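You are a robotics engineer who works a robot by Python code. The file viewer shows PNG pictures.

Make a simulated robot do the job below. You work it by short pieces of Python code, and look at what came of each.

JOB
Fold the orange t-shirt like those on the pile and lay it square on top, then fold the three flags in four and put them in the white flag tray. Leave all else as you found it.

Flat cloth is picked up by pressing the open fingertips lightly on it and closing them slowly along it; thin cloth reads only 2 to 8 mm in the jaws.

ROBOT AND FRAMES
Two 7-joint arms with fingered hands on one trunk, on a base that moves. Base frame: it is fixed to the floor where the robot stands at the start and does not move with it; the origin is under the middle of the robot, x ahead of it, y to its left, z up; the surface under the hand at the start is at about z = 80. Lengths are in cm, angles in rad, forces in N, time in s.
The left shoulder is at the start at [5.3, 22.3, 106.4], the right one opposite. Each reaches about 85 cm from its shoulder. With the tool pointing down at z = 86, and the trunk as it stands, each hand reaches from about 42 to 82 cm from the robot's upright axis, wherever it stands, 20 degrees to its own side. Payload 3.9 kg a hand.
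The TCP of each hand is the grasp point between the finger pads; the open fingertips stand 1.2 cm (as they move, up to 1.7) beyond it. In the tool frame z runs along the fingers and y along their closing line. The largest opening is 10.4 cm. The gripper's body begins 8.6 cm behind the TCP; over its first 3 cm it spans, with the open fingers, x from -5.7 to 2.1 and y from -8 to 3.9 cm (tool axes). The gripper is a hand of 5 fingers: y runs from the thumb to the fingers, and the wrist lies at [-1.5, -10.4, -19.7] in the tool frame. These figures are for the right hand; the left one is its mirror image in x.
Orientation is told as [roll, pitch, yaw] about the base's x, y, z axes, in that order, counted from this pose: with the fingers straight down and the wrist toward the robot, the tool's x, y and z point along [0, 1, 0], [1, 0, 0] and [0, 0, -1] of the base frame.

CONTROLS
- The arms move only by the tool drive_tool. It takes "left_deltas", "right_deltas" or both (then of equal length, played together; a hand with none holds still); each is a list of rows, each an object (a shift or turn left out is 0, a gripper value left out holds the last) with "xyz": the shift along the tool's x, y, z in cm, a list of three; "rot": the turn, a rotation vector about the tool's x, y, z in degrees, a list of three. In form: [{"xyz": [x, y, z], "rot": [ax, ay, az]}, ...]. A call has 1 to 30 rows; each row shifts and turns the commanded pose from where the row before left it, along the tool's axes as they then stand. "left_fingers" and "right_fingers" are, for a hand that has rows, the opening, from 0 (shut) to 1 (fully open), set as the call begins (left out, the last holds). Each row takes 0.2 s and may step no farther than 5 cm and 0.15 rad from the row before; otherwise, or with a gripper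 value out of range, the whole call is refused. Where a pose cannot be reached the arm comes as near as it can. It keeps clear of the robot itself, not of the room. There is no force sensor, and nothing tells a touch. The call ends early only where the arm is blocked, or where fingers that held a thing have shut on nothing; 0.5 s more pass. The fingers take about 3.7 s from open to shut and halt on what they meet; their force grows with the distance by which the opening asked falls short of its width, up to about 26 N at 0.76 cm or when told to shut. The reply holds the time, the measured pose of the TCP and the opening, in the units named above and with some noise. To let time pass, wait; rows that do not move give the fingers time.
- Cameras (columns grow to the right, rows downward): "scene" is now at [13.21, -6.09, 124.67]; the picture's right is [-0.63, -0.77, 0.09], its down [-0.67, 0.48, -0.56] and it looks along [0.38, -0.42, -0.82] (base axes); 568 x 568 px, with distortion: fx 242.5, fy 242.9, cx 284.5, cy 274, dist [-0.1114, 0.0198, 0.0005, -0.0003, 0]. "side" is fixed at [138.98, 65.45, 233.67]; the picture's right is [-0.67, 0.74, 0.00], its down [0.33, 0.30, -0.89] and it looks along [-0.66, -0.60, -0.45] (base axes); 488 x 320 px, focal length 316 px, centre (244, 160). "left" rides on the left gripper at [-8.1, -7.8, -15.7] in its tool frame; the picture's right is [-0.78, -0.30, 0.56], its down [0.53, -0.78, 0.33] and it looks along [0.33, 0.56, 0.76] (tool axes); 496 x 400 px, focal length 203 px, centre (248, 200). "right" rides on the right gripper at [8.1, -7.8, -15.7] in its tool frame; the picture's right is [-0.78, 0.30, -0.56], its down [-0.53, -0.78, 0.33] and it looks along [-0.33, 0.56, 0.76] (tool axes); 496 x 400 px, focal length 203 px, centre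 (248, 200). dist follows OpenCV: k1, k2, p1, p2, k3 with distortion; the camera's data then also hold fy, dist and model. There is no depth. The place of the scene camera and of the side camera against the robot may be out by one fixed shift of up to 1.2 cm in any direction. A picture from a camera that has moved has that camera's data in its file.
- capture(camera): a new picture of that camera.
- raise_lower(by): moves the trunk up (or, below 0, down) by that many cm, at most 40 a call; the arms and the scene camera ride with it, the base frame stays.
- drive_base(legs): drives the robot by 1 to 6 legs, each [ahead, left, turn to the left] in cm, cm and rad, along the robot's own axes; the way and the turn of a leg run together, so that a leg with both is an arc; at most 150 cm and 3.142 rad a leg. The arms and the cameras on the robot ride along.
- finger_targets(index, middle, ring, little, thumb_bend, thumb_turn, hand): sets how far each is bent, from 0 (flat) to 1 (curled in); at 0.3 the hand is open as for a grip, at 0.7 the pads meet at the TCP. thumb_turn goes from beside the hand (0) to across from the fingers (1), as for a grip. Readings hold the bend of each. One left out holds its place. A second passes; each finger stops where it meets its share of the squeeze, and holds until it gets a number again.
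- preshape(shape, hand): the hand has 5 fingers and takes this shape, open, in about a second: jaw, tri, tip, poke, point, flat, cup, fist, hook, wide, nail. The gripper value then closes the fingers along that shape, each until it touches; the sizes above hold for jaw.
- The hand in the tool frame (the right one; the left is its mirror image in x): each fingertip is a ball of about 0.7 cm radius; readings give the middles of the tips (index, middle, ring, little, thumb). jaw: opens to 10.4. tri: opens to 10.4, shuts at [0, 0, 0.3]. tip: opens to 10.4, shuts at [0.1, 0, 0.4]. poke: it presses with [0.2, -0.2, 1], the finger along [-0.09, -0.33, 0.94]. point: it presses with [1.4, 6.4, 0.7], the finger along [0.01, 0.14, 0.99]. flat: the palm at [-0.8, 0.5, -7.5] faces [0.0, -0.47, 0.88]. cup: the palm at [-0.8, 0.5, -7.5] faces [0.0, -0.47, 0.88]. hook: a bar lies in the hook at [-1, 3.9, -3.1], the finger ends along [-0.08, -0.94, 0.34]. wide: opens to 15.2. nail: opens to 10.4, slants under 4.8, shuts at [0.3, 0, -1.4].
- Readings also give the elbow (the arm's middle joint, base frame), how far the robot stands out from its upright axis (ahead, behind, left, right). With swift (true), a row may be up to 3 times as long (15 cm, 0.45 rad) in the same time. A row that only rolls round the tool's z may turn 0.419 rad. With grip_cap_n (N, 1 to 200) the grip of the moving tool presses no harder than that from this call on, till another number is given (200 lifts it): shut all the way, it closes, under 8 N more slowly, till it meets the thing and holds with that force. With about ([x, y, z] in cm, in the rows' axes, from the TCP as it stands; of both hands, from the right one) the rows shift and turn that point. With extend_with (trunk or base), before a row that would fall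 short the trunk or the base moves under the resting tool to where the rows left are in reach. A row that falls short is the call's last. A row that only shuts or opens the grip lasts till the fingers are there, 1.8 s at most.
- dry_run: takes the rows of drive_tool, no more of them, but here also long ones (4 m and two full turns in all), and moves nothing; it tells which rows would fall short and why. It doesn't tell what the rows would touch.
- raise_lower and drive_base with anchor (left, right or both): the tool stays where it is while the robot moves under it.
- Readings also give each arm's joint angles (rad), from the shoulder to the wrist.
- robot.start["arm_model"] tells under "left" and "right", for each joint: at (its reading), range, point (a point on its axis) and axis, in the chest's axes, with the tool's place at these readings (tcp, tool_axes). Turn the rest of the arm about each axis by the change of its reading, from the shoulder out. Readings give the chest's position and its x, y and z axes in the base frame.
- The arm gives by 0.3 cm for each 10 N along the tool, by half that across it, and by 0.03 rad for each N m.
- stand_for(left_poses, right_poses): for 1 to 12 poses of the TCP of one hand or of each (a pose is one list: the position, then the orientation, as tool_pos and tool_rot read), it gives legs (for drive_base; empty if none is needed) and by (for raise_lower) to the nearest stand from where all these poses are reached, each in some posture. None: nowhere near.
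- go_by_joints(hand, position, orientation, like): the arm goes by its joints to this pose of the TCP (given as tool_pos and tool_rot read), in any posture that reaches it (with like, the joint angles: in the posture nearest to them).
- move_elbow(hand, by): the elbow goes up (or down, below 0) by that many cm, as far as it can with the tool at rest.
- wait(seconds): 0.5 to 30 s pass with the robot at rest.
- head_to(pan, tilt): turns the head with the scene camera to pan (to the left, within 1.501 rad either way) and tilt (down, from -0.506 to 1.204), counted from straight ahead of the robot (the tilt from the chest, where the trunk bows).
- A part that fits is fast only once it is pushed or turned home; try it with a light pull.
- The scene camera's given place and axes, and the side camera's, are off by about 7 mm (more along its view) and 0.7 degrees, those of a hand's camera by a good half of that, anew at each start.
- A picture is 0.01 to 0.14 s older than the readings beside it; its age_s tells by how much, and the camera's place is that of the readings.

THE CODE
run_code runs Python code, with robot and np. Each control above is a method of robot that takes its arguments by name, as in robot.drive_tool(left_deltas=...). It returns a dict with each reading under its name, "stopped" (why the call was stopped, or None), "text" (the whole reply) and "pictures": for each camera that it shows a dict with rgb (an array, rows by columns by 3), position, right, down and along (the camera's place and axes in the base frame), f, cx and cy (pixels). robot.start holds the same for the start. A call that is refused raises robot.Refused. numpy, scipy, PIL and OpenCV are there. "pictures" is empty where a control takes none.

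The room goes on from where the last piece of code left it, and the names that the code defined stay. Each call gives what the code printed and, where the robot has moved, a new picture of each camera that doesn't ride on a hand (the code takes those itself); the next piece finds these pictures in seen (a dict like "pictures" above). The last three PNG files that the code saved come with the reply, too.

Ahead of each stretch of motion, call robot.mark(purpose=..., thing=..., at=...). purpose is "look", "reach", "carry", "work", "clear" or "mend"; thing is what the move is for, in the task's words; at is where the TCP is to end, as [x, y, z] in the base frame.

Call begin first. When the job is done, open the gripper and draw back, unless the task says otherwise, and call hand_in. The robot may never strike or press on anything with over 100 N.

Request:
begin()

```text
The code runs in /workdir/runs/start0.
clock: 0.0
left_tool_pos: [49.95, -6.62, 101.63]
left_tool_rot: [0.002, 0.0, 0.0]
left_opening: 10.37
left_shape: jaw
left_bend: [0.3, 0.3, 0.3, 0.3, 0.3, 0.97]
left_fingertips: [[-0.6, 5.76, 0.32], [1.04, 5.9, 0.39], [2.76, 5.96, 0.03], [4.33, 5.76, -1.85], [-0.03, -5.84, 0.22]]
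left_joint angles: [1.984, 0.133, -1.395, 1.63, 1.196, -1.705, 1.438]
left_elbow: [36.8, 24.7, 115.3]
right_tool_pos: [37.39, -44.8, 91.26]
right_tool_rot: [0.002, 0.002, 0.0]
right_opening: 10.37
right_shape: jaw
right_bend: [0.3, 0.3, 0.3, 0.3, 0.3, 0.97]
right_fingertips: [[0.65, 5.85, 0.35], [-1.08, 5.96, 0.38], [-2.73, 5.84, -0.03], [-4.26, 5.74, -1.86], [0.03, -5.96, 0.21]]
right_joint angles: [0.691, 2.108, -0.716, 2.192, 1.642, -0.616, 0.403]
right_elbow: [-1.5, -51.1, 120.6]
trunk travel left (down, up): [-18.7, 20.4]
robot x, y, heading: [0.01, 0.01, 0.002]
stands out: [58.0, 42.0, 30.0, 58.0]
chest position: [1.42, -0.23, 106.95]
chest axes: [[0.9887, 0.0004, -0.1501], [0.0, 1.0, 0.0022], [0.1501, -0.0022, 0.9887]]
head pan, tilt: [-0.693, 0.859]
at 0 s; pictures: scene, side
```

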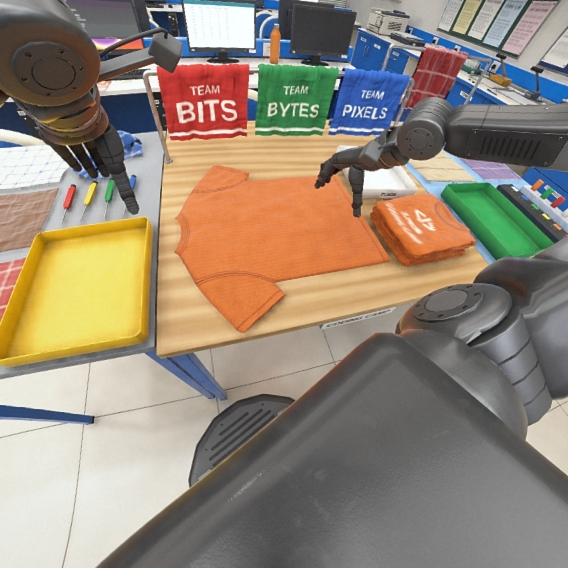

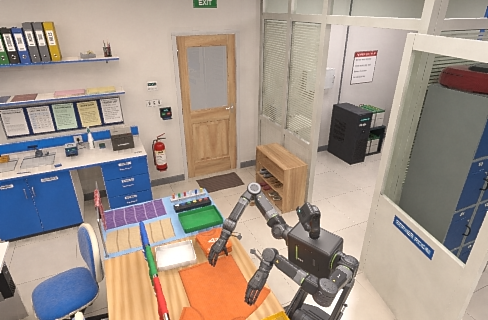

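```python
import os, json
from PIL import Image
print(robot.start.keys())
print(robot.start['text'])
print(robot.start['arm_model'])
for k,v in robot.start['pictures'].items():
    print(k,{a:b for a,b in v.items() if a!='rgb'})
print([m for m in dir(robot) if not m.startswith('_')])
def cap(c):
    r=robot.capture(camera=c)
    return r['pictures'][c]
def save(p,name,s=2,box=None):
    im=Image.fromarray(p['rgb'])
    if box: im=im.crop(box)
    im=im.resize((int(im.width*s),int(im.height*s)),Image.LANCZOS); im.save(name)
P0={c:cap(c) for c in ['scene','side','left','right']}
save(P0['scene'],'scene.png',2.5,(0,0,568,420))
save(P0['left'],'left.png',2)
save(P0['right'],'right.png',2)
for k,v in P0.items():
    print(k,{a:b for a,b in v.items() if a!='rgb'})
```

```text
dict_keys(['stopped', 'text', 'clock', 'left_tool_pos', 'left_tool_rot', 'left_opening', 'left_shape', 'left_bend', 'left_fingertips', 'left_joint angles', 'left_elbow', 'right_tool_pos', 'right_tool_rot', 'right_opening', 'right_shape', 'right_bend', 'right_fingertips', 'right_joint angles', 'right_elbow', 'trunk travel left (down, up)', 'robot x, y, heading', 'stands out', 'chest position', 'chest axes', 'head pan, tilt', 'pictures', 'arm_model'])
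clock: 0.0
left_tool_pos: [49.95, -6.62, 101.63]
left_tool_rot: [0.002, 0.0, 0.0]
left_opening: 10.37
left_shape: jaw
left_bend: [0.3, 0.3, 0.3, 0.3, 0.3, 0.97]
left_fingertips: [[-0.6, 5.76, 0.32], [1.04, 5.9, 0.39], [2.76, 5.96, 0.03], [4.33, 5.76, -1.85], [-0.03, -5.84, 0.22]]
left_joint angles: [1.984, 0.133, -1.395, 1.63, 1.196, -1.705, 1.438]
left_elbow: [36.8, 24.7, 115.3]
right_tool_pos: [37.39, -44.8, 91.26]
right_tool_rot: [0.002, 0.002, 0.0]
right_opening: 10.37
right_shape: jaw
right_bend: [0.3, 0.3, 0.3, 0.3, 0.3, 0.97]
right_fingertips: [[0.65, 5.85, 0.35], [-1.08, 5.96, 0.38], [-2.73, 5.84, -0.03], [-4.26, 5.74, -1.86], [0.03, -5.96, 0.21]]
right_joint angles: [0.691, 2.108, -0.716, 2.192, 1.642, -0.616, 0.403]
right_elbow: [-1.5, -51.1, 120.6]
trunk travel left (down, up): [-18.7, 20.4]
robot x, y, heading: [0.01, 0.01, 0.002]
stands out: [58.0, 42.0, 30.0, 58.0]
chest position: [1.42, -0.23, 106.95]
chest axes: [[0.9887, 0.0004, -0.1501], [0.0, 1.0, 0.0022], [0.1501, -0.0022, 0.9887]]
head pan, tilt: [-0.693, 0.859]
{'left': {'at': [1.98409, 0.13212, -1.39522, 1.62979, 1.19625, -1.70571, 1.43902], 'range': [[-1.15192, 2.96706], [-0.40143, 2.56563], [-2.56563, 2.56563], [0.03491, 2.51327], [-2.86234, 2.86234], [-2.00713, 2.00713], [-3.00197, 3.00197]], 'point': [[3.9, 15.59, 0.02], [3.91, 22.54, 0.0], [12.83, 23.84, 3.92], [33.73, 24.92, 13.49], [35.5, 15.57, 16.16], [35.38, -4.62, 20.07], [39.32, -4.63, 16.23]], 'axis': [[-0.0003, -1.0, 0.0022], [-0.4025, 0.0021, 0.9154], [-0.9075, -0.1323, -0.3987], [0.4173, -0.1753, -0.8917], [0.0055, 0.9817, -0.1904], [-0.6931, -0.1335, -0.7084], [-0.715, 0.0025, 0.6991]], 'slides': [False, False, False, False, False, False, False], 'tcp': [48.67, -6.18, 2.14], 'tool_axes': [[0.0003, 1.0, -0.0032], [0.9886, 0.0001, 0.1503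], [0.1503, -0.0032, -0.9886]]}, 'right': {'at': [0.69185, 2.10836, -0.71611, 2.19126, 1.64305, -0.61697, 0.403], 'range': [[-1.15192, 2.96706], [-0.40143, 2.56563], [-2.56563, 2.56563], [0.03491, 2.51327], [-2.86234, 2.86234], [-2.00713, 2.00713], [-3.00197, 3.00197]], 'point': [[3.89, -15.12, 0.08], [3.89, -22.07, 0.1], [0.68, -30.51, 3.99], [-4.95, -50.85, 13.16], [4.86, -50.46, 12.02], [24.51, -45.83, 8.1], [28.44, -45.85, 4.25]], 'axis': [[-0.0003, -1.0, 0.0022], [-0.7695, -0.0011, -0.6386], [-0.3273, -0.858, 0.3958], [0.0915, 0.3882, 0.917], [0.9555, 0.2253, -0.1907], [0.2733, -0.9193, 0.2832], [0.7148, -0.0029, -0.6993]], 'slides': [False, False, False, False, False, False, False], 'tcp': [37.79, -44.4, -9.84], 'tool_axes': [[0.0011, 1.0, -0.003], [0.9887, -0.0007, 0.15], [0.15, -0.0032, -0.9887]]}}
scene {'position': array([ 13.21,  -6.09, 124.67]), 'right': array([-0.6316, -0.7696,  0.0942]), 'down': array([-0.6737,  0.4847, -0.5578]), 'along': array([ 0.3836, -0.4158, -0.8246]), 'f': 242.5, 'cx': 284.5, 'cy': 274.0, 'fy': 242.9, 'dist': array([-0.1114,  0.0198,  0.0005, -0.0003,  0.    ]), 'model': 'radial', 'age_s': 0.024}
right {'position': array([ 29.66, -36.72, 106.88]), 'right': array([ 0.2961, -0.7778,  0.5545]), 'down': array([-0.7772, -0.5336, -0.3335]), 'along': array([ 0.5553, -0.3322, -0.7624]), 'f': 202.6, 'cx': 248.0, 'cy': 200.0, 'age_s': 0.027}
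left {'position': array([ 42.14, -14.82, 117.41]), 'right': array([-0.296 , -0.7746, -0.5589]), 'down': array([-0.7771,  0.5355, -0.3306]), 'along': array([ 0.5553,  0.3365, -0.7605]), 'f': 202.6, 'cx': 248.0, 'cy': 200.0, 'age_s': 0.027}
side {'position': array([138.98,  65.45, 233.67]), 'right': array([-0.6705,  0.7419,  0.    ]), 'down': array([ 0.3319,  0.3   , -0.8943]), 'along': array([-0.6635, -0.5996, -0.4474]), 'f': 316.4, 'cx': 244.0, 'cy': 160.0, 'age_s': 0.043}
['Refused', 'start']
scene {'position': array([ 13.21,  -6.09, 124.67]), 'right': array([-0.6316, -0.7696,  0.0942]), 'down': array([-0.6737,  0.4847, -0.5578]), 'along': array([ 0.3836, -0.4158, -0.8246]), 'f': 242.5, 'cx': 284.5, 'cy': 274.0, 'fy': 242.9, 'dist': array([-0.1114,  0.0198,  0.0005, -0.0003,  0.    ]), 'model': 'radial', 'age_s': 0.024}
side {'position': array([138.98,  65.45, 233.67]), 'right': array([-0.6705,  0.7419,  0.    ]), 'down': array([ 0.3319,  0.3   , -0.8943]), 'along': array([-0.6635, -0.5996, -0.4474]), 'f': 316.4, 'cx': 244.0, 'cy': 160.0, 'age_s': 0.043}
left {'position': array([ 42.14, -14.82, 117.41]), 'right': array([-0.296 , -0.7746, -0.5589]), 'down': array([-0.7771,  0.5355, -0.3306]), 'along': array([ 0.5553,  0.3365, -0.7605]), 'f': 202.6, 'cx': 248.0, 'cy': 200.0, 'age_s': 0.027}
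right {'position': array([ 29.66, -36.72, 106.88]), 'right': array([ 0.2961, -0.7778,  0.5545]), 'down': array([-0.7772, -0.5336, -0.3335]), 'along': array([ 0.5553, -0.3322, -0.7624]), 'f': 202.6, 'cx': 248.0, 'cy': 200.0, 'age_s': 0.027}
at 0 s; pictures: scene.png, left.png, right.png
```

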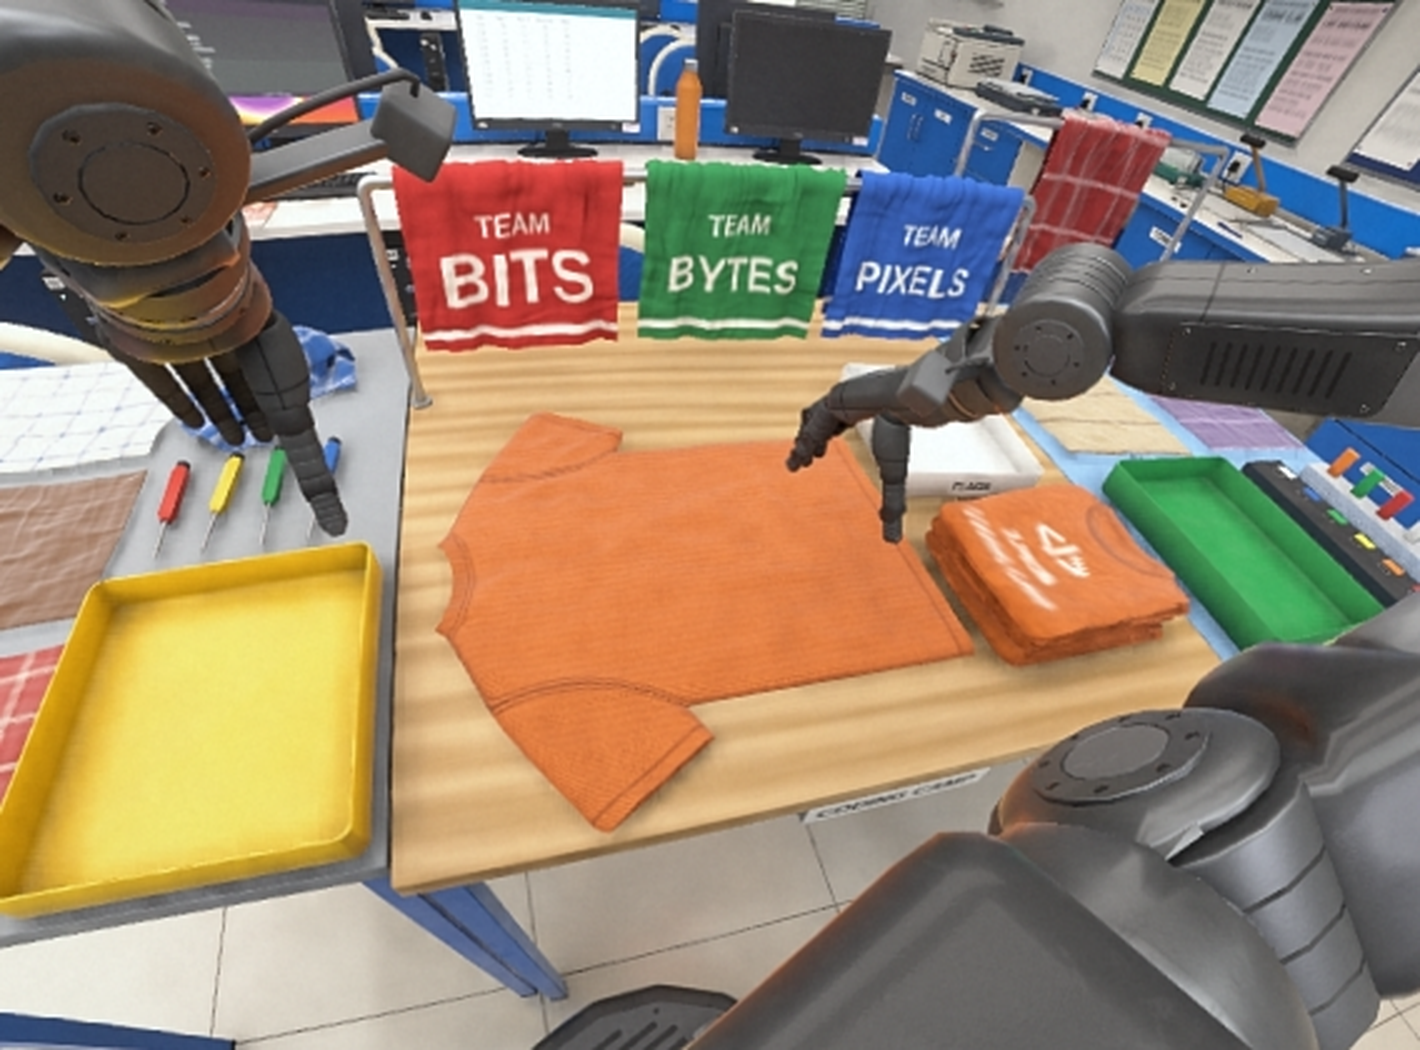

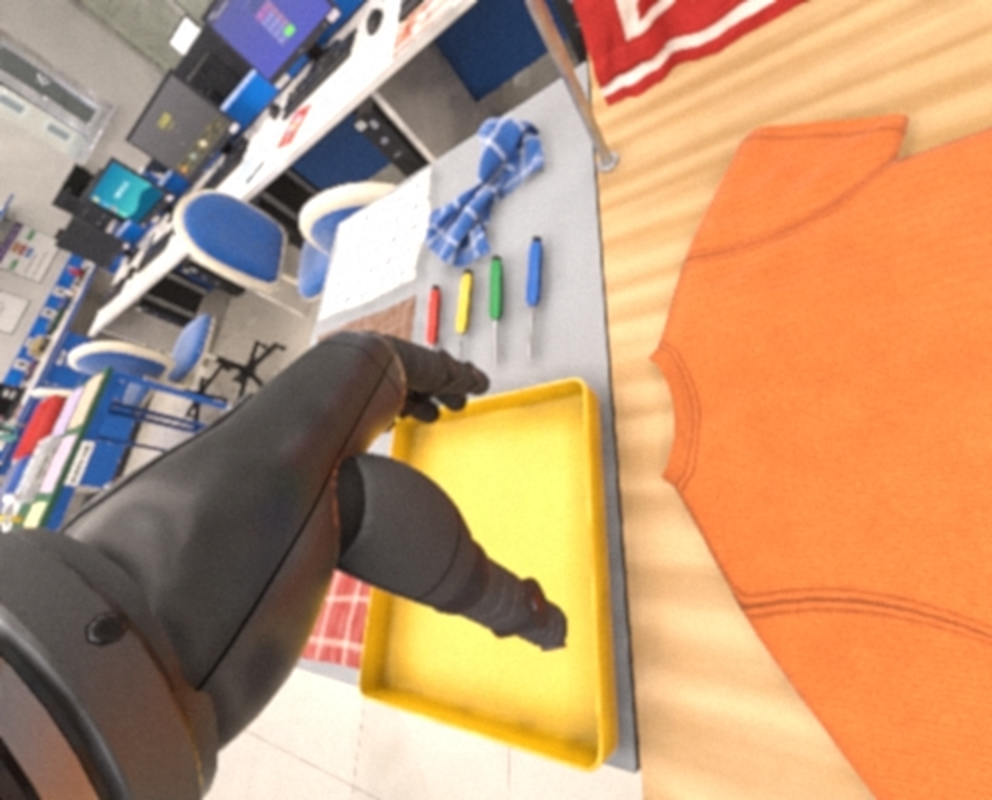

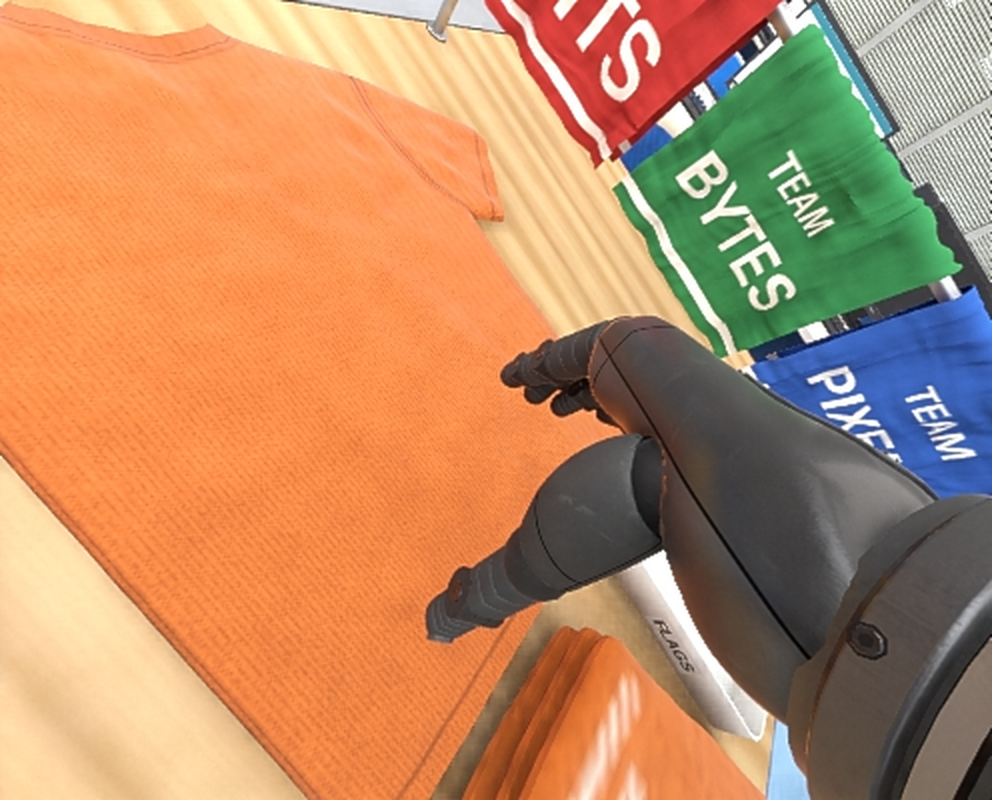

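```python
import cv2
from PIL import ImageDraw
def K(p):
    return np.array([[p['f'],0,p['cx']],[0,p.get('fy',p['f']),p['cy']],[0,0,1.]])
def Rm(p):
    R=np.array([p['right'],p['down'],p['along']],float)
    U,_,V=np.linalg.svd(R); return U@V
def proj(p,X):
    X=np.asarray(X,float); c=(X-np.array(p['position']))@Rm(p).T
    z=c[...,2]; x=c[...,0]/z; y=c[...,1]/z
    if 'dist' in p and p['dist'] is not None:
        k1,k2,p1,p2,k3=p['dist']; r2=x*x+y*y
        d=1+k1*r2+k2*r2*r2+k3*r2**3
        x,y=x*d+2*p1*x*y+p2*(r2+2*x*x), y*d+p1*(r2+2*y*y)+2*p2*x*y
    u=x*p['f']+p['cx']; v=y*p.get('fy',p['f'])+p['cy']
    u=np.where(z>0,u,-1e4); v=np.where(z>0,v,-1e4)
    return np.stack([u,v],-1)
def ray(p,u,v):
    d=p.get('dist'); d=np.zeros(5) if d is None else np.array(d,float)
    xy=cv2.undistortPointsIter(np.array([[[u,v]]],float),K(p),d,None,None,(3,100,1e-9))[0,0]
    r=Rm(p).T@np.array([xy[0],xy[1],1.]); return r/np.linalg.norm(r)
def bp(p,u,v,z=80):
    r=ray(p,u,v); o=np.array(p['position']); return o+r*(z-o[2])/r[2]
def tri(obs):
    A=np.zeros((3,3));b=np.zeros(3)
    for p,u,v in obs:
        r=ray(p,u,v);M=np.eye(3)-np.outer(r,r);A+=M;b+=M@np.array(p['position'])
    X=np.linalg.solve(A,b)
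    return X,[float(np.round(np.linalg.norm(np.cross(X-p['position'],ray(p,u,v))),2)) for p,u,v in obs]
def ortho(p,name,xr,yr,z=80,s=10,grid=5,T=None):
    # picture: up=+x, right=-y
    xs=np.arange(xr[1],xr[0],-1/s); ys=np.arange(yr[1],yr[0],-1/s)
    Y,X=np.meshgrid(ys,xs); W=np.stack([X,Y,np.full_like(X,z)],-1)
    if T is not None: W=T(W)
    uv=proj(p,W).astype(np.float32)
    im=cv2.remap(p['rgb'],uv[...,0],uv[...,1],cv2.INTER_CUBIC)
    im=Image.fromarray(im); d=ImageDraw.Draw(im,'RGBA')
    if grid:
        for x in np.arange(np.ceil(xr[0]/grid)*grid,xr[1],grid):
            d.line([(0,(xr[1]-x)*s),(im.width,(xr[1]-x)*s)],fill=(0,0,0,110 if x%10==0 else 45)); d.text((2,(xr[1]-x)*s),'%g'%x,fill=(0,0,255,255))
        for y in np.arange(np.ceil(yr[0]/grid)*grid,yr[1],grid):
            d.line([((yr[1]-y)*s,0),((yr[1]-y)*s,im.height)],fill=(0,0,0,110 if y%10==0 else 45)); d.text(((yr[1]-y)*s+2,2),'%g'%y,fill=(0,0,255,255))
    if name: im.save(name)
    return im
ortho(P0['scene'],'o1.png',(-10,120),(-125,15),s=8,grid=10)
ortho(P0['right'],'o2.png',(-10,120),(-125,15),s=8,grid=10)
ortho(P0['left'],'o3.png',(-10,120),(-125,15),s=8,grid=10)
```

```text
at 0 s; pictures: o1.png, o2.png, o3.png
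```

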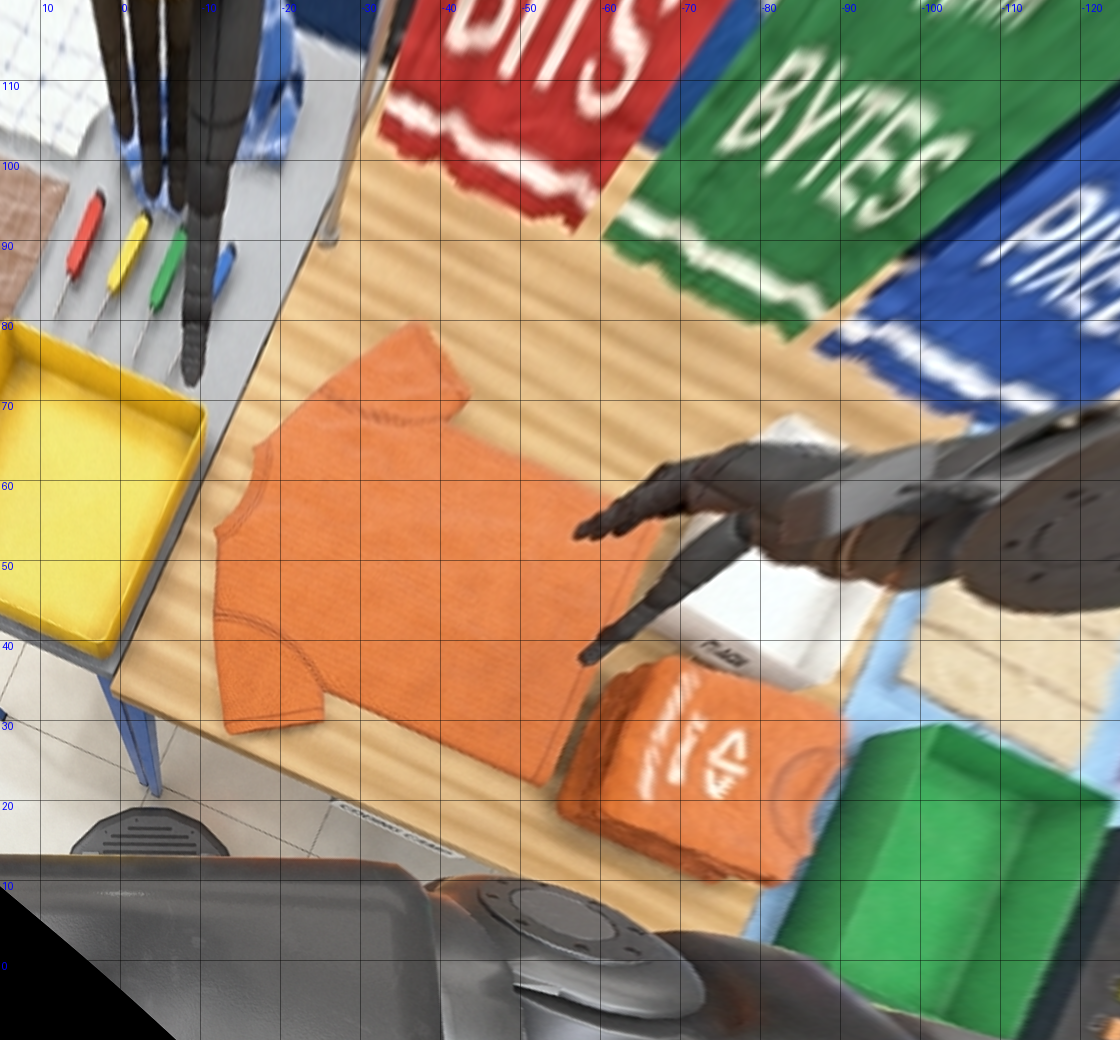

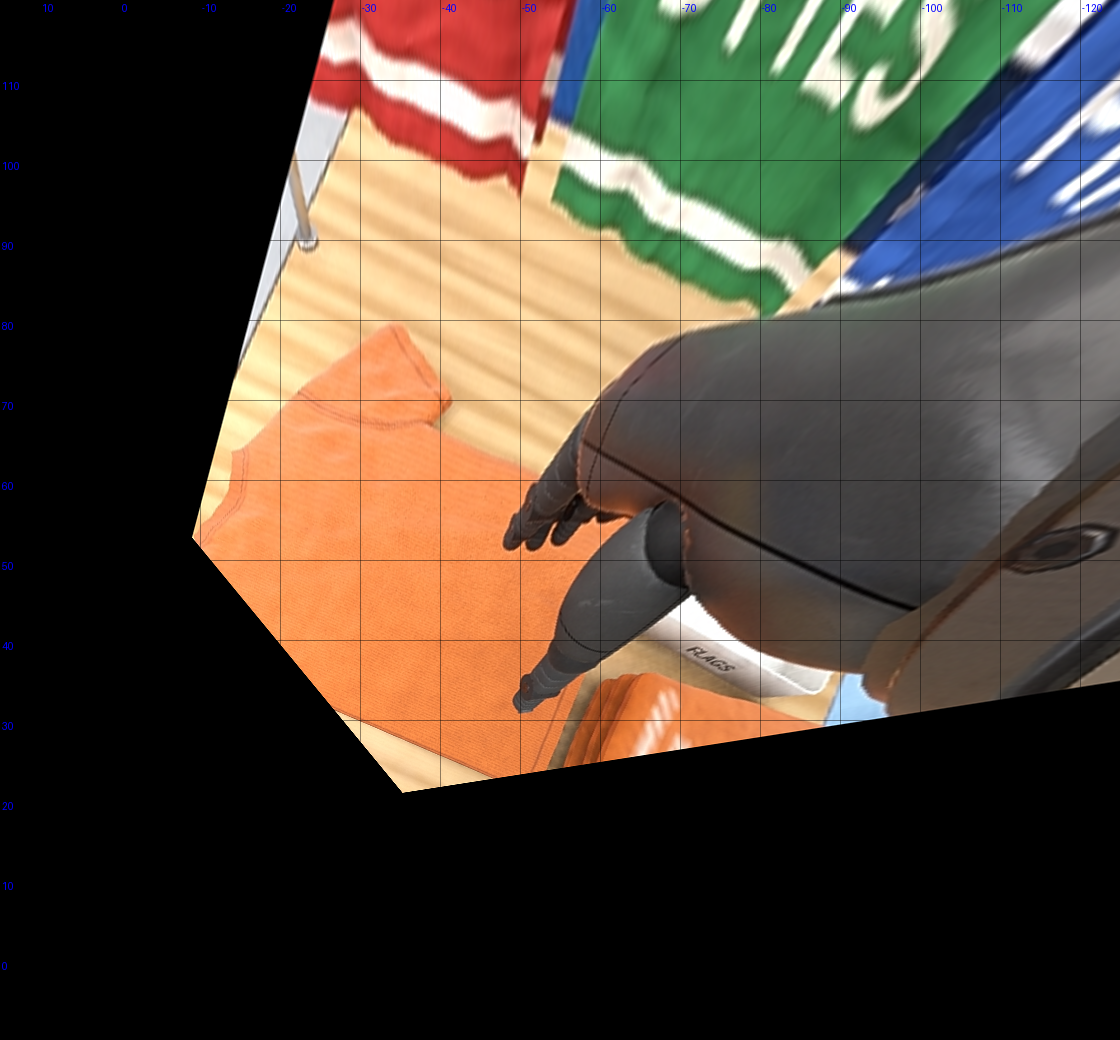

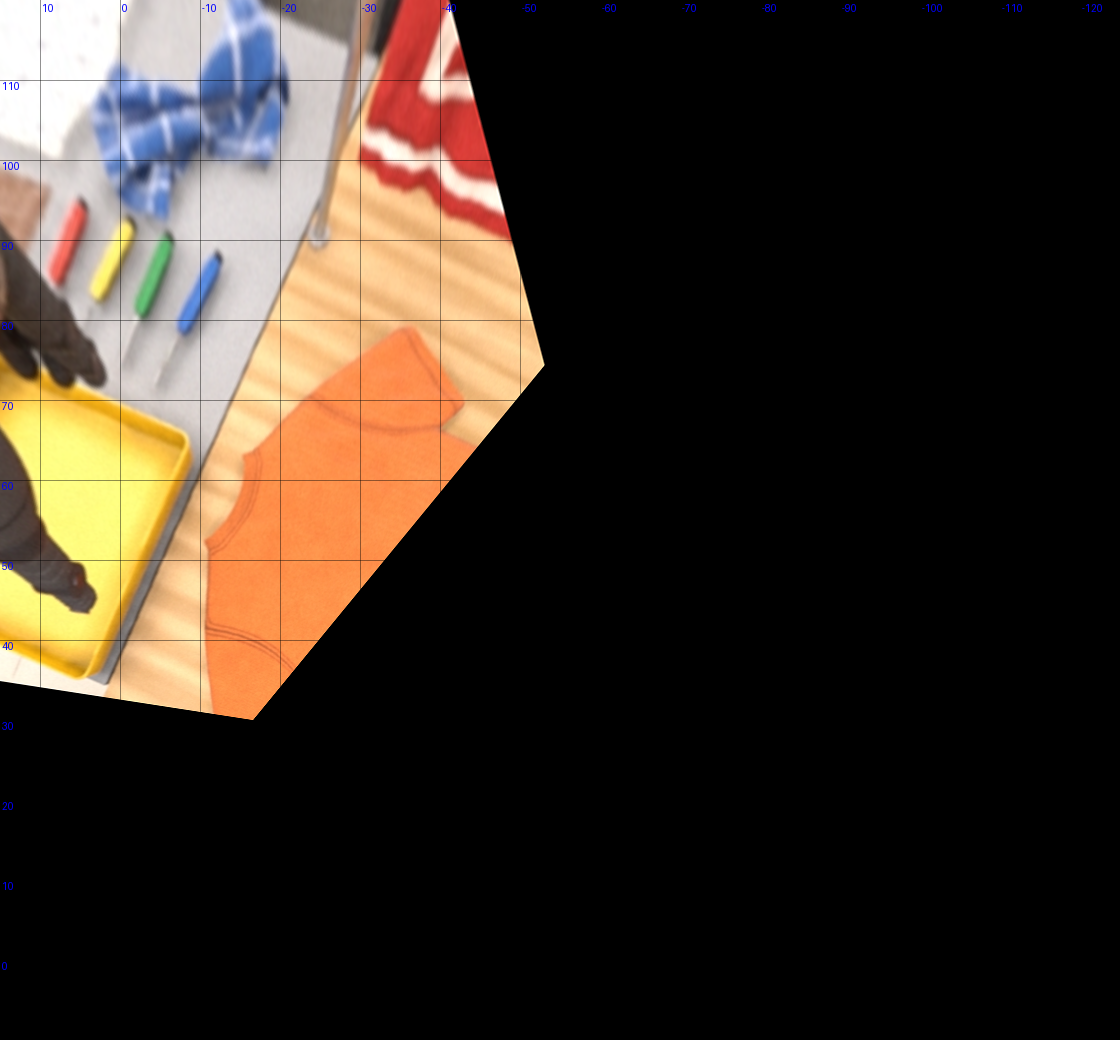

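```python
def avgcap(c,n=6):
    ps=[cap(c) for _ in range(n)]
    p=dict(ps[-1]); p['rgb']=np.mean([q['rgb'].astype(float) for q in ps],0).astype(np.uint8); return p
P0={c:avgcap(c) for c in ['scene','side','left','right']}
save(P0['scene'],'a.png',8,(340,140,500,280))
save(P0['side'],'b.png',6,(80,170,290,320))
save(P0['scene'],'c.png',4.5,(130,40,440,180))
```

```text
at 0 s; pictures: a.png, b.png, c.png
```

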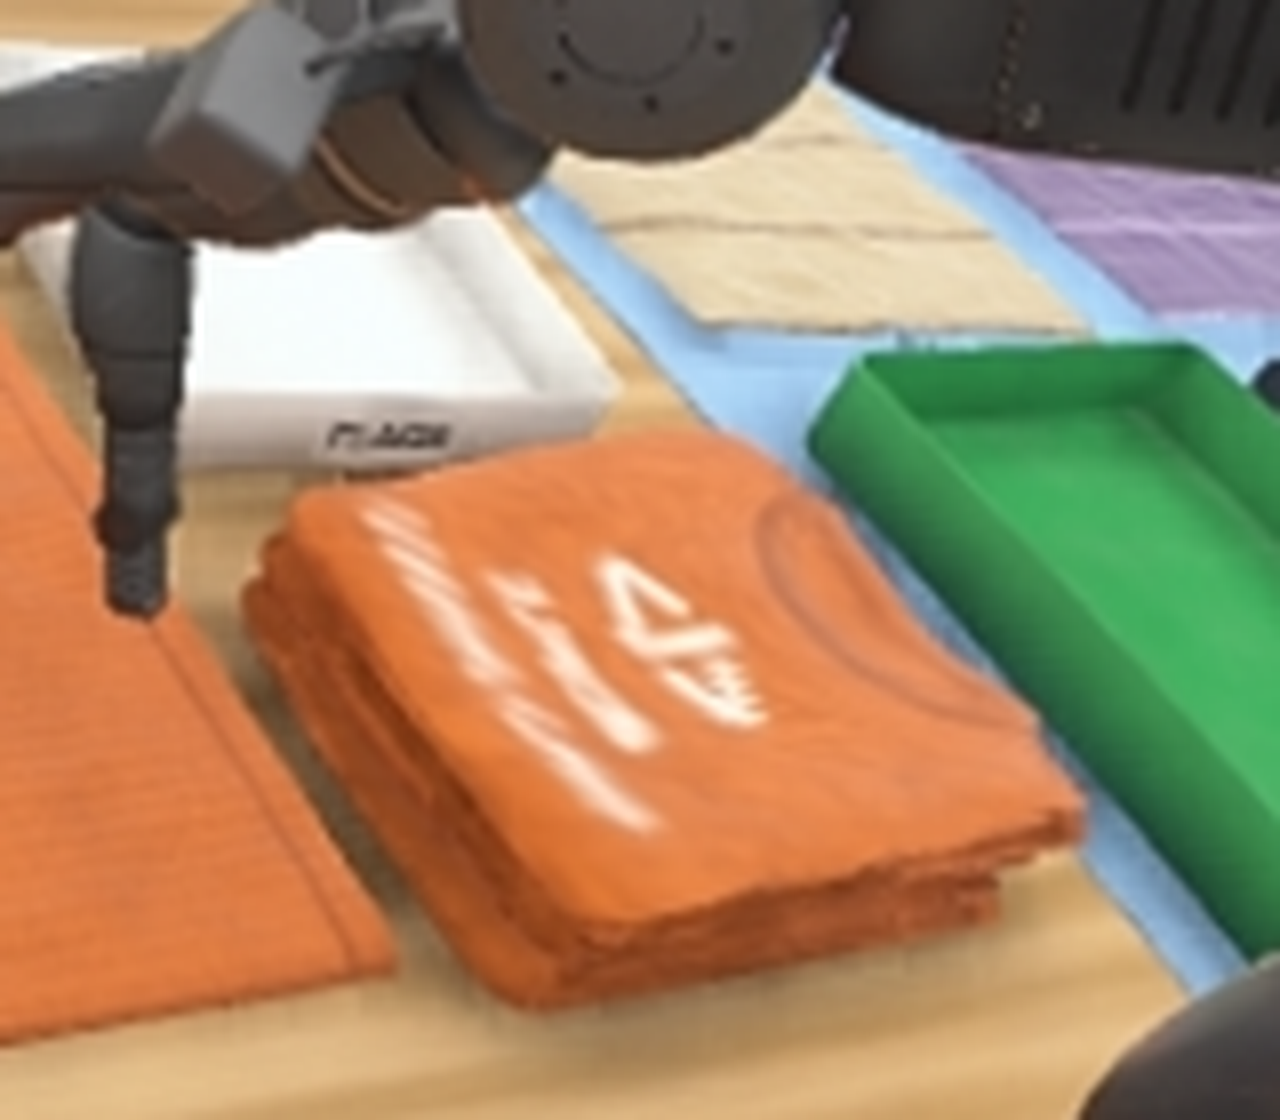

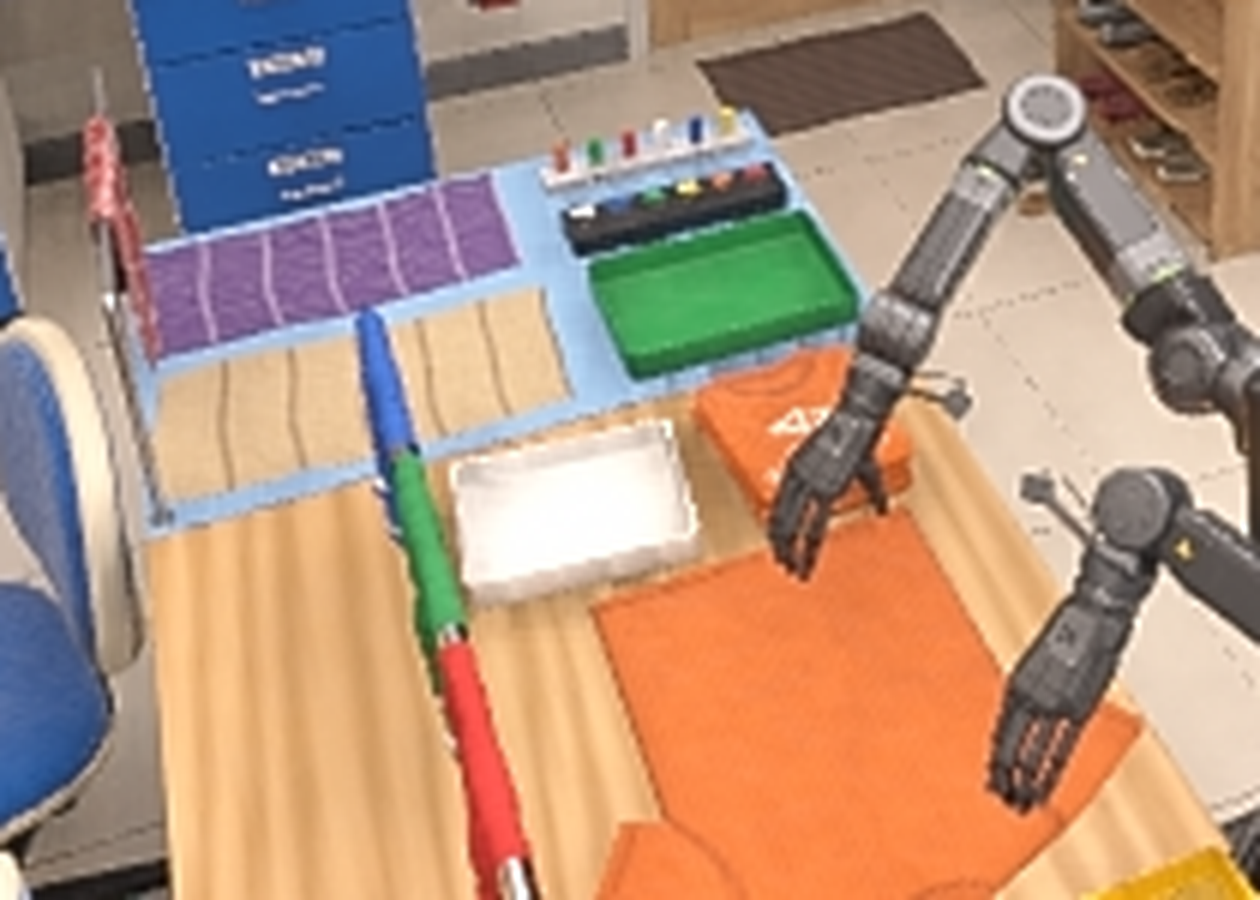

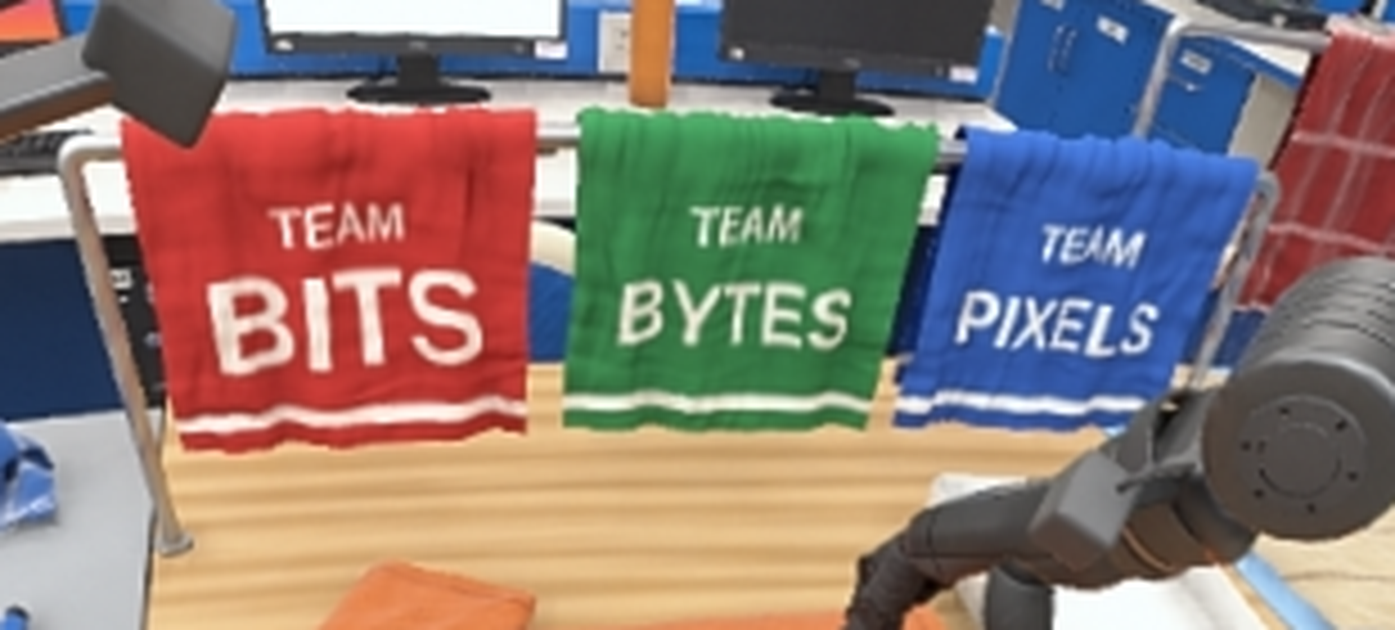

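```python
S,L,R_,D=P0['scene'],P0['left'],P0['right'],P0['side']
def px(u,v,s,o=(0,0)): return ((u+0.5)/s-0.5+o[0],(v+0.5)/s-0.5+o[1])
pts={
'far sleeve top':[(S,*px(545,412,2.5)),(L,*px(751,128,2)),(R_,*px(476,128,2)),(D,*px(622,824,6,(80,170)))],
'far sleeve low':[(S,*px(622,432,2.5)),(L,*px(906,116,2)),(R_,*px(503,219,2))],
'far armpit':[(S,*px(617,452,2.5)),(L,*px(899,160,2)),(R_,*px(477,219,2))],
'far collar':[(S,*px(439,544,2.5)),(L,*px(650,357,2)),(R_,*px(207,24,2))],
'near collar':[(S,*px(437,629,2.5)),(L,*px(665,478,2))],
'foot':[(S,*px(421,403,2.5)),(L,*px(607,162,2)),(R_,*px(436,32,2))],
'red BL':[(S,*px(427,349,2.5)),(L,*px(608,103,2))],
'red BR':[(S,*px(617,342,2.5)),(R_,*px(597,168,2))],
'green BL':[(S,*px(638,338,2.5)),(R_,*px(614,188,2))],
'green TL':[(S,*px(647,162,2.5)),(R_,*px(812,24,2))],
'green TR':[(S,*px(845,172,2.5)),(R_,*px(962,268,2))],
'blue TL':[(S,*px(860,172,2.5)),(R_,*px(975,288,2))],
'pile FL':[(S,*px(300,495,8,(340,140))),(R_,*px(610,636,2))],
'tray NR':[(S,*px(620,390,8,(340,140))),(R_,*px(762,738,2)),(D,*px(672,422,6,(80,170)))],
}
for k,o in pts.items():
    X,e=tri(o); print(k,X.round(1),e,[bp(*q)[:2].round(1).tolist() for q in o])
    if len(o)>=3 and o[1][0] is L: print('    hands only',tri(o[1:3])[0].round(1))
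# fingertips in scene
from scipy.spatial.transform import Rotation as Rot
R0=np.array([[0,1,0],[1,0,0],[0,0,-1.]]).T
def Rtool(rpy): return Rot.from_euler('xyz',rpy).as_matrix()@R0
st=robot.start
im=Image.fromarray(S['rgb']).resize((568*4,568*4),Image.LANCZOS); d=ImageDraw.Draw(im)
for h in ['left','right']:
    for t in st[h+'_fingertips']:
        X=np.array(st[h+'_tool_pos'])+Rtool(st[h+'_tool_rot'])@np.array(t)
        u,v=(proj(S,X)+0.5)*4; d.ellipse([u-3,v-3,u+3,v+3],fill=(255,0,255))
im.crop((200,500,1600,1000)).save('a.png')
```

```text
far sleeve top [ 73.8 -35.   84.8] [0.82, 1.79, 1.6, 2.95] [[79.4, -38.0], [79.7, -36.3], [80.1, -33.6], [71.2, -41.9]]
    hands only [ 76.3 -34.2  82.6]
far sleeve low [ 67.6 -41.4  82.1] [0.5, 0.39, 0.48] [[70.3, -43.8], [69.6, -43.0], [70.1, -41.4]]
    hands only [ 68.1 -41.4  81.7]
far armpit [ 65.1 -39.1  81.6] [0.44, 0.31, 0.23] [[67.1, -40.9], [66.3, -39.9], [67.0, -39.1]]
    hands only [ 65.4 -39.   81.2]
far collar [ 61.4 -15.7  82.2] [0.53, 0.53, 0.56] [[64.2, -16.8], [63.2, -15.4], [63.4, -13.9]]
    hands only [ 62.1 -15.2  81.4]
near collar [ 51.3 -11.2  83. ] [0.24, 0.24] [[53.9, -11.8], [52.2, -10.7]]
foot [ 87.1 -24.4  81.9] [0.62, 0.71, 0.64] [[90.3, -25.8], [90.7, -24.7], [90.1, -23.4]]
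    hands only [ 88.5 -24.   81.2]
red BL [ 87.  -26.9  88.4] [0.5, 0.5] [[103.5, -32.2], [100.3, -29.9]]
red BR [ 74.3 -45.9  89.1] [0.22, 0.22] [[90.4, -56.4], [96.3, -50.3]]
green BL [ 73.7 -48.4  89.2] [0.24, 0.24] [[89.9, -59.9], [95.7, -54.2]]
green TL [ 75.6 -50.4 106.6] [0.48, 0.48] [[171.1, -119.2], [1977.9, -607.7]]
green TR [ 66.8 -71.2 106.6] [0.48, 0.48] [[147.4, -170.6], [1916.6, -1762.2]]
blue TL [ 66.5 -73.5 106.6] [0.46, 0.46] [[146.3, -176.0], [2031.5, -2006.1]]
pile FL [ 34.  -57.9  87.5] [0.34, 0.34] [[38.1, -68.9], [35.9, -65.6]]
tray NR [ 33.2 -80.5  83.4] [0.91, 0.4, 1.28] [[34.7, -88.4], [33.7, -87.8], [32.0, -82.2]]
at 0 s; pictures: a.png
```

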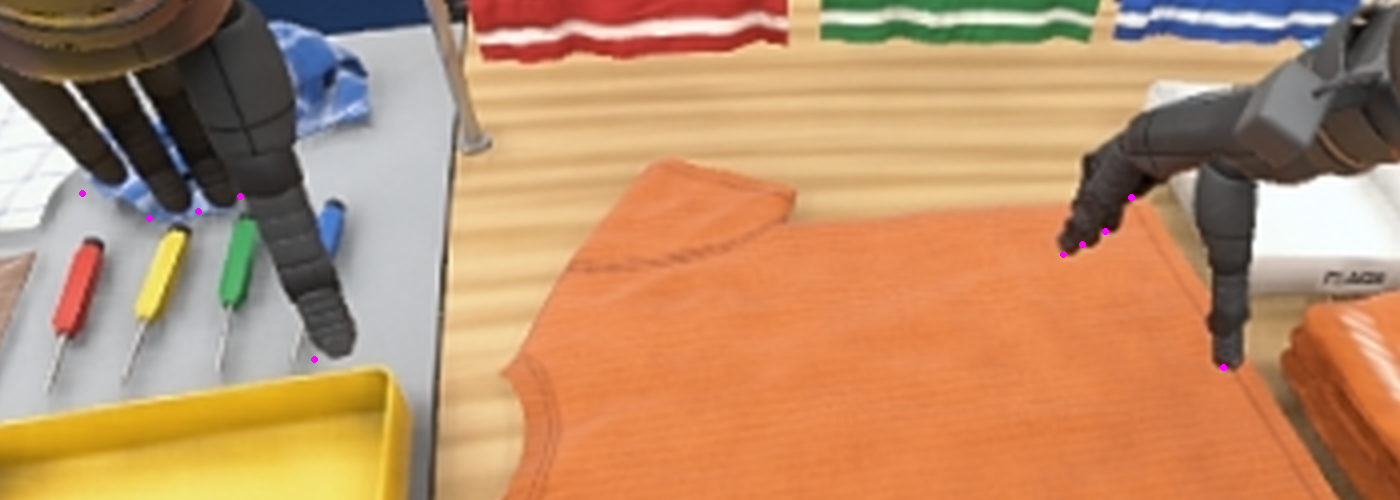

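```python
r=robot.capture(camera='left'); print(r.keys()); print(r['text'])
for h,p in [('left',L),('right',R_)]:
    im=Image.fromarray(p['rgb']).resize((496*6,400*6),Image.LANCZOS); d=ImageDraw.Draw(im)
    for t in st[h+'_fingertips']:
        X=np.array(st[h+'_tool_pos'])+Rtool(st[h+'_tool_rot'])@np.array(t)
        u,v=(proj(p,X)+0.5)*6; rr=0.7/((X-p['position'])@p['along'])*p['f']*6
        d.ellipse([u-rr,v-rr,u+rr,v+rr],outline=(255,0,255)); print(h,proj(p,X).round(1))
    im.crop((180*6,150*6,320*6,340*6)).save(h+'.png')
im=Image.fromarray(S['rgb']).resize((568*10,568*10),Image.LANCZOS); d=ImageDraw.Draw(im)
for h in ['left','right']:
    for t in st[h+'_fingertips']:
        X=np.array(st[h+'_tool_pos'])+Rtool(st[h+'_tool_rot'])@np.array(t)
        u,v=(proj(S,X)+0.5)*10; rr=0.7/((X-S['position'])@S['along'])*S['f']*10
        d.ellipse([u-rr,v-rr,u+rr,v+rr],outline=(255,0,255)); print(h,proj(S,X).round(1))
o=Image.new('RGB',(1600,700)); o.paste(im.crop((600,1550,1500,2250)),(0,0)); o.paste(im.crop((3050,1550,3750,2250)),(900,0)); o.save('a.png')
```

```text
dict_keys(['stopped', 'text', 'taken', 'pictures'])
taken
left [239.8 189.5]
left [228.8 196.8]
left [215.6 203.4]
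left [194.1 206.9]
left [273.7 302.9]
right [256.6 188.5]
right [268.4 196.4]
right [281.2 203.8]
right [302.6 206.5]
right [222.4 305.6]
left [109.5 173.7]
left [ 99.2 177.3]
left [ 87.  179.1]
left [ 70.1 172.9]
left [128.2 214.4]
right [315.4 188.1]
right [320.2 185.6]
right [325.8 182.3]
right [332.3 173.9]
right [355.4 216.3]
at 0 s; pictures: left.png, right.png, a.png
```

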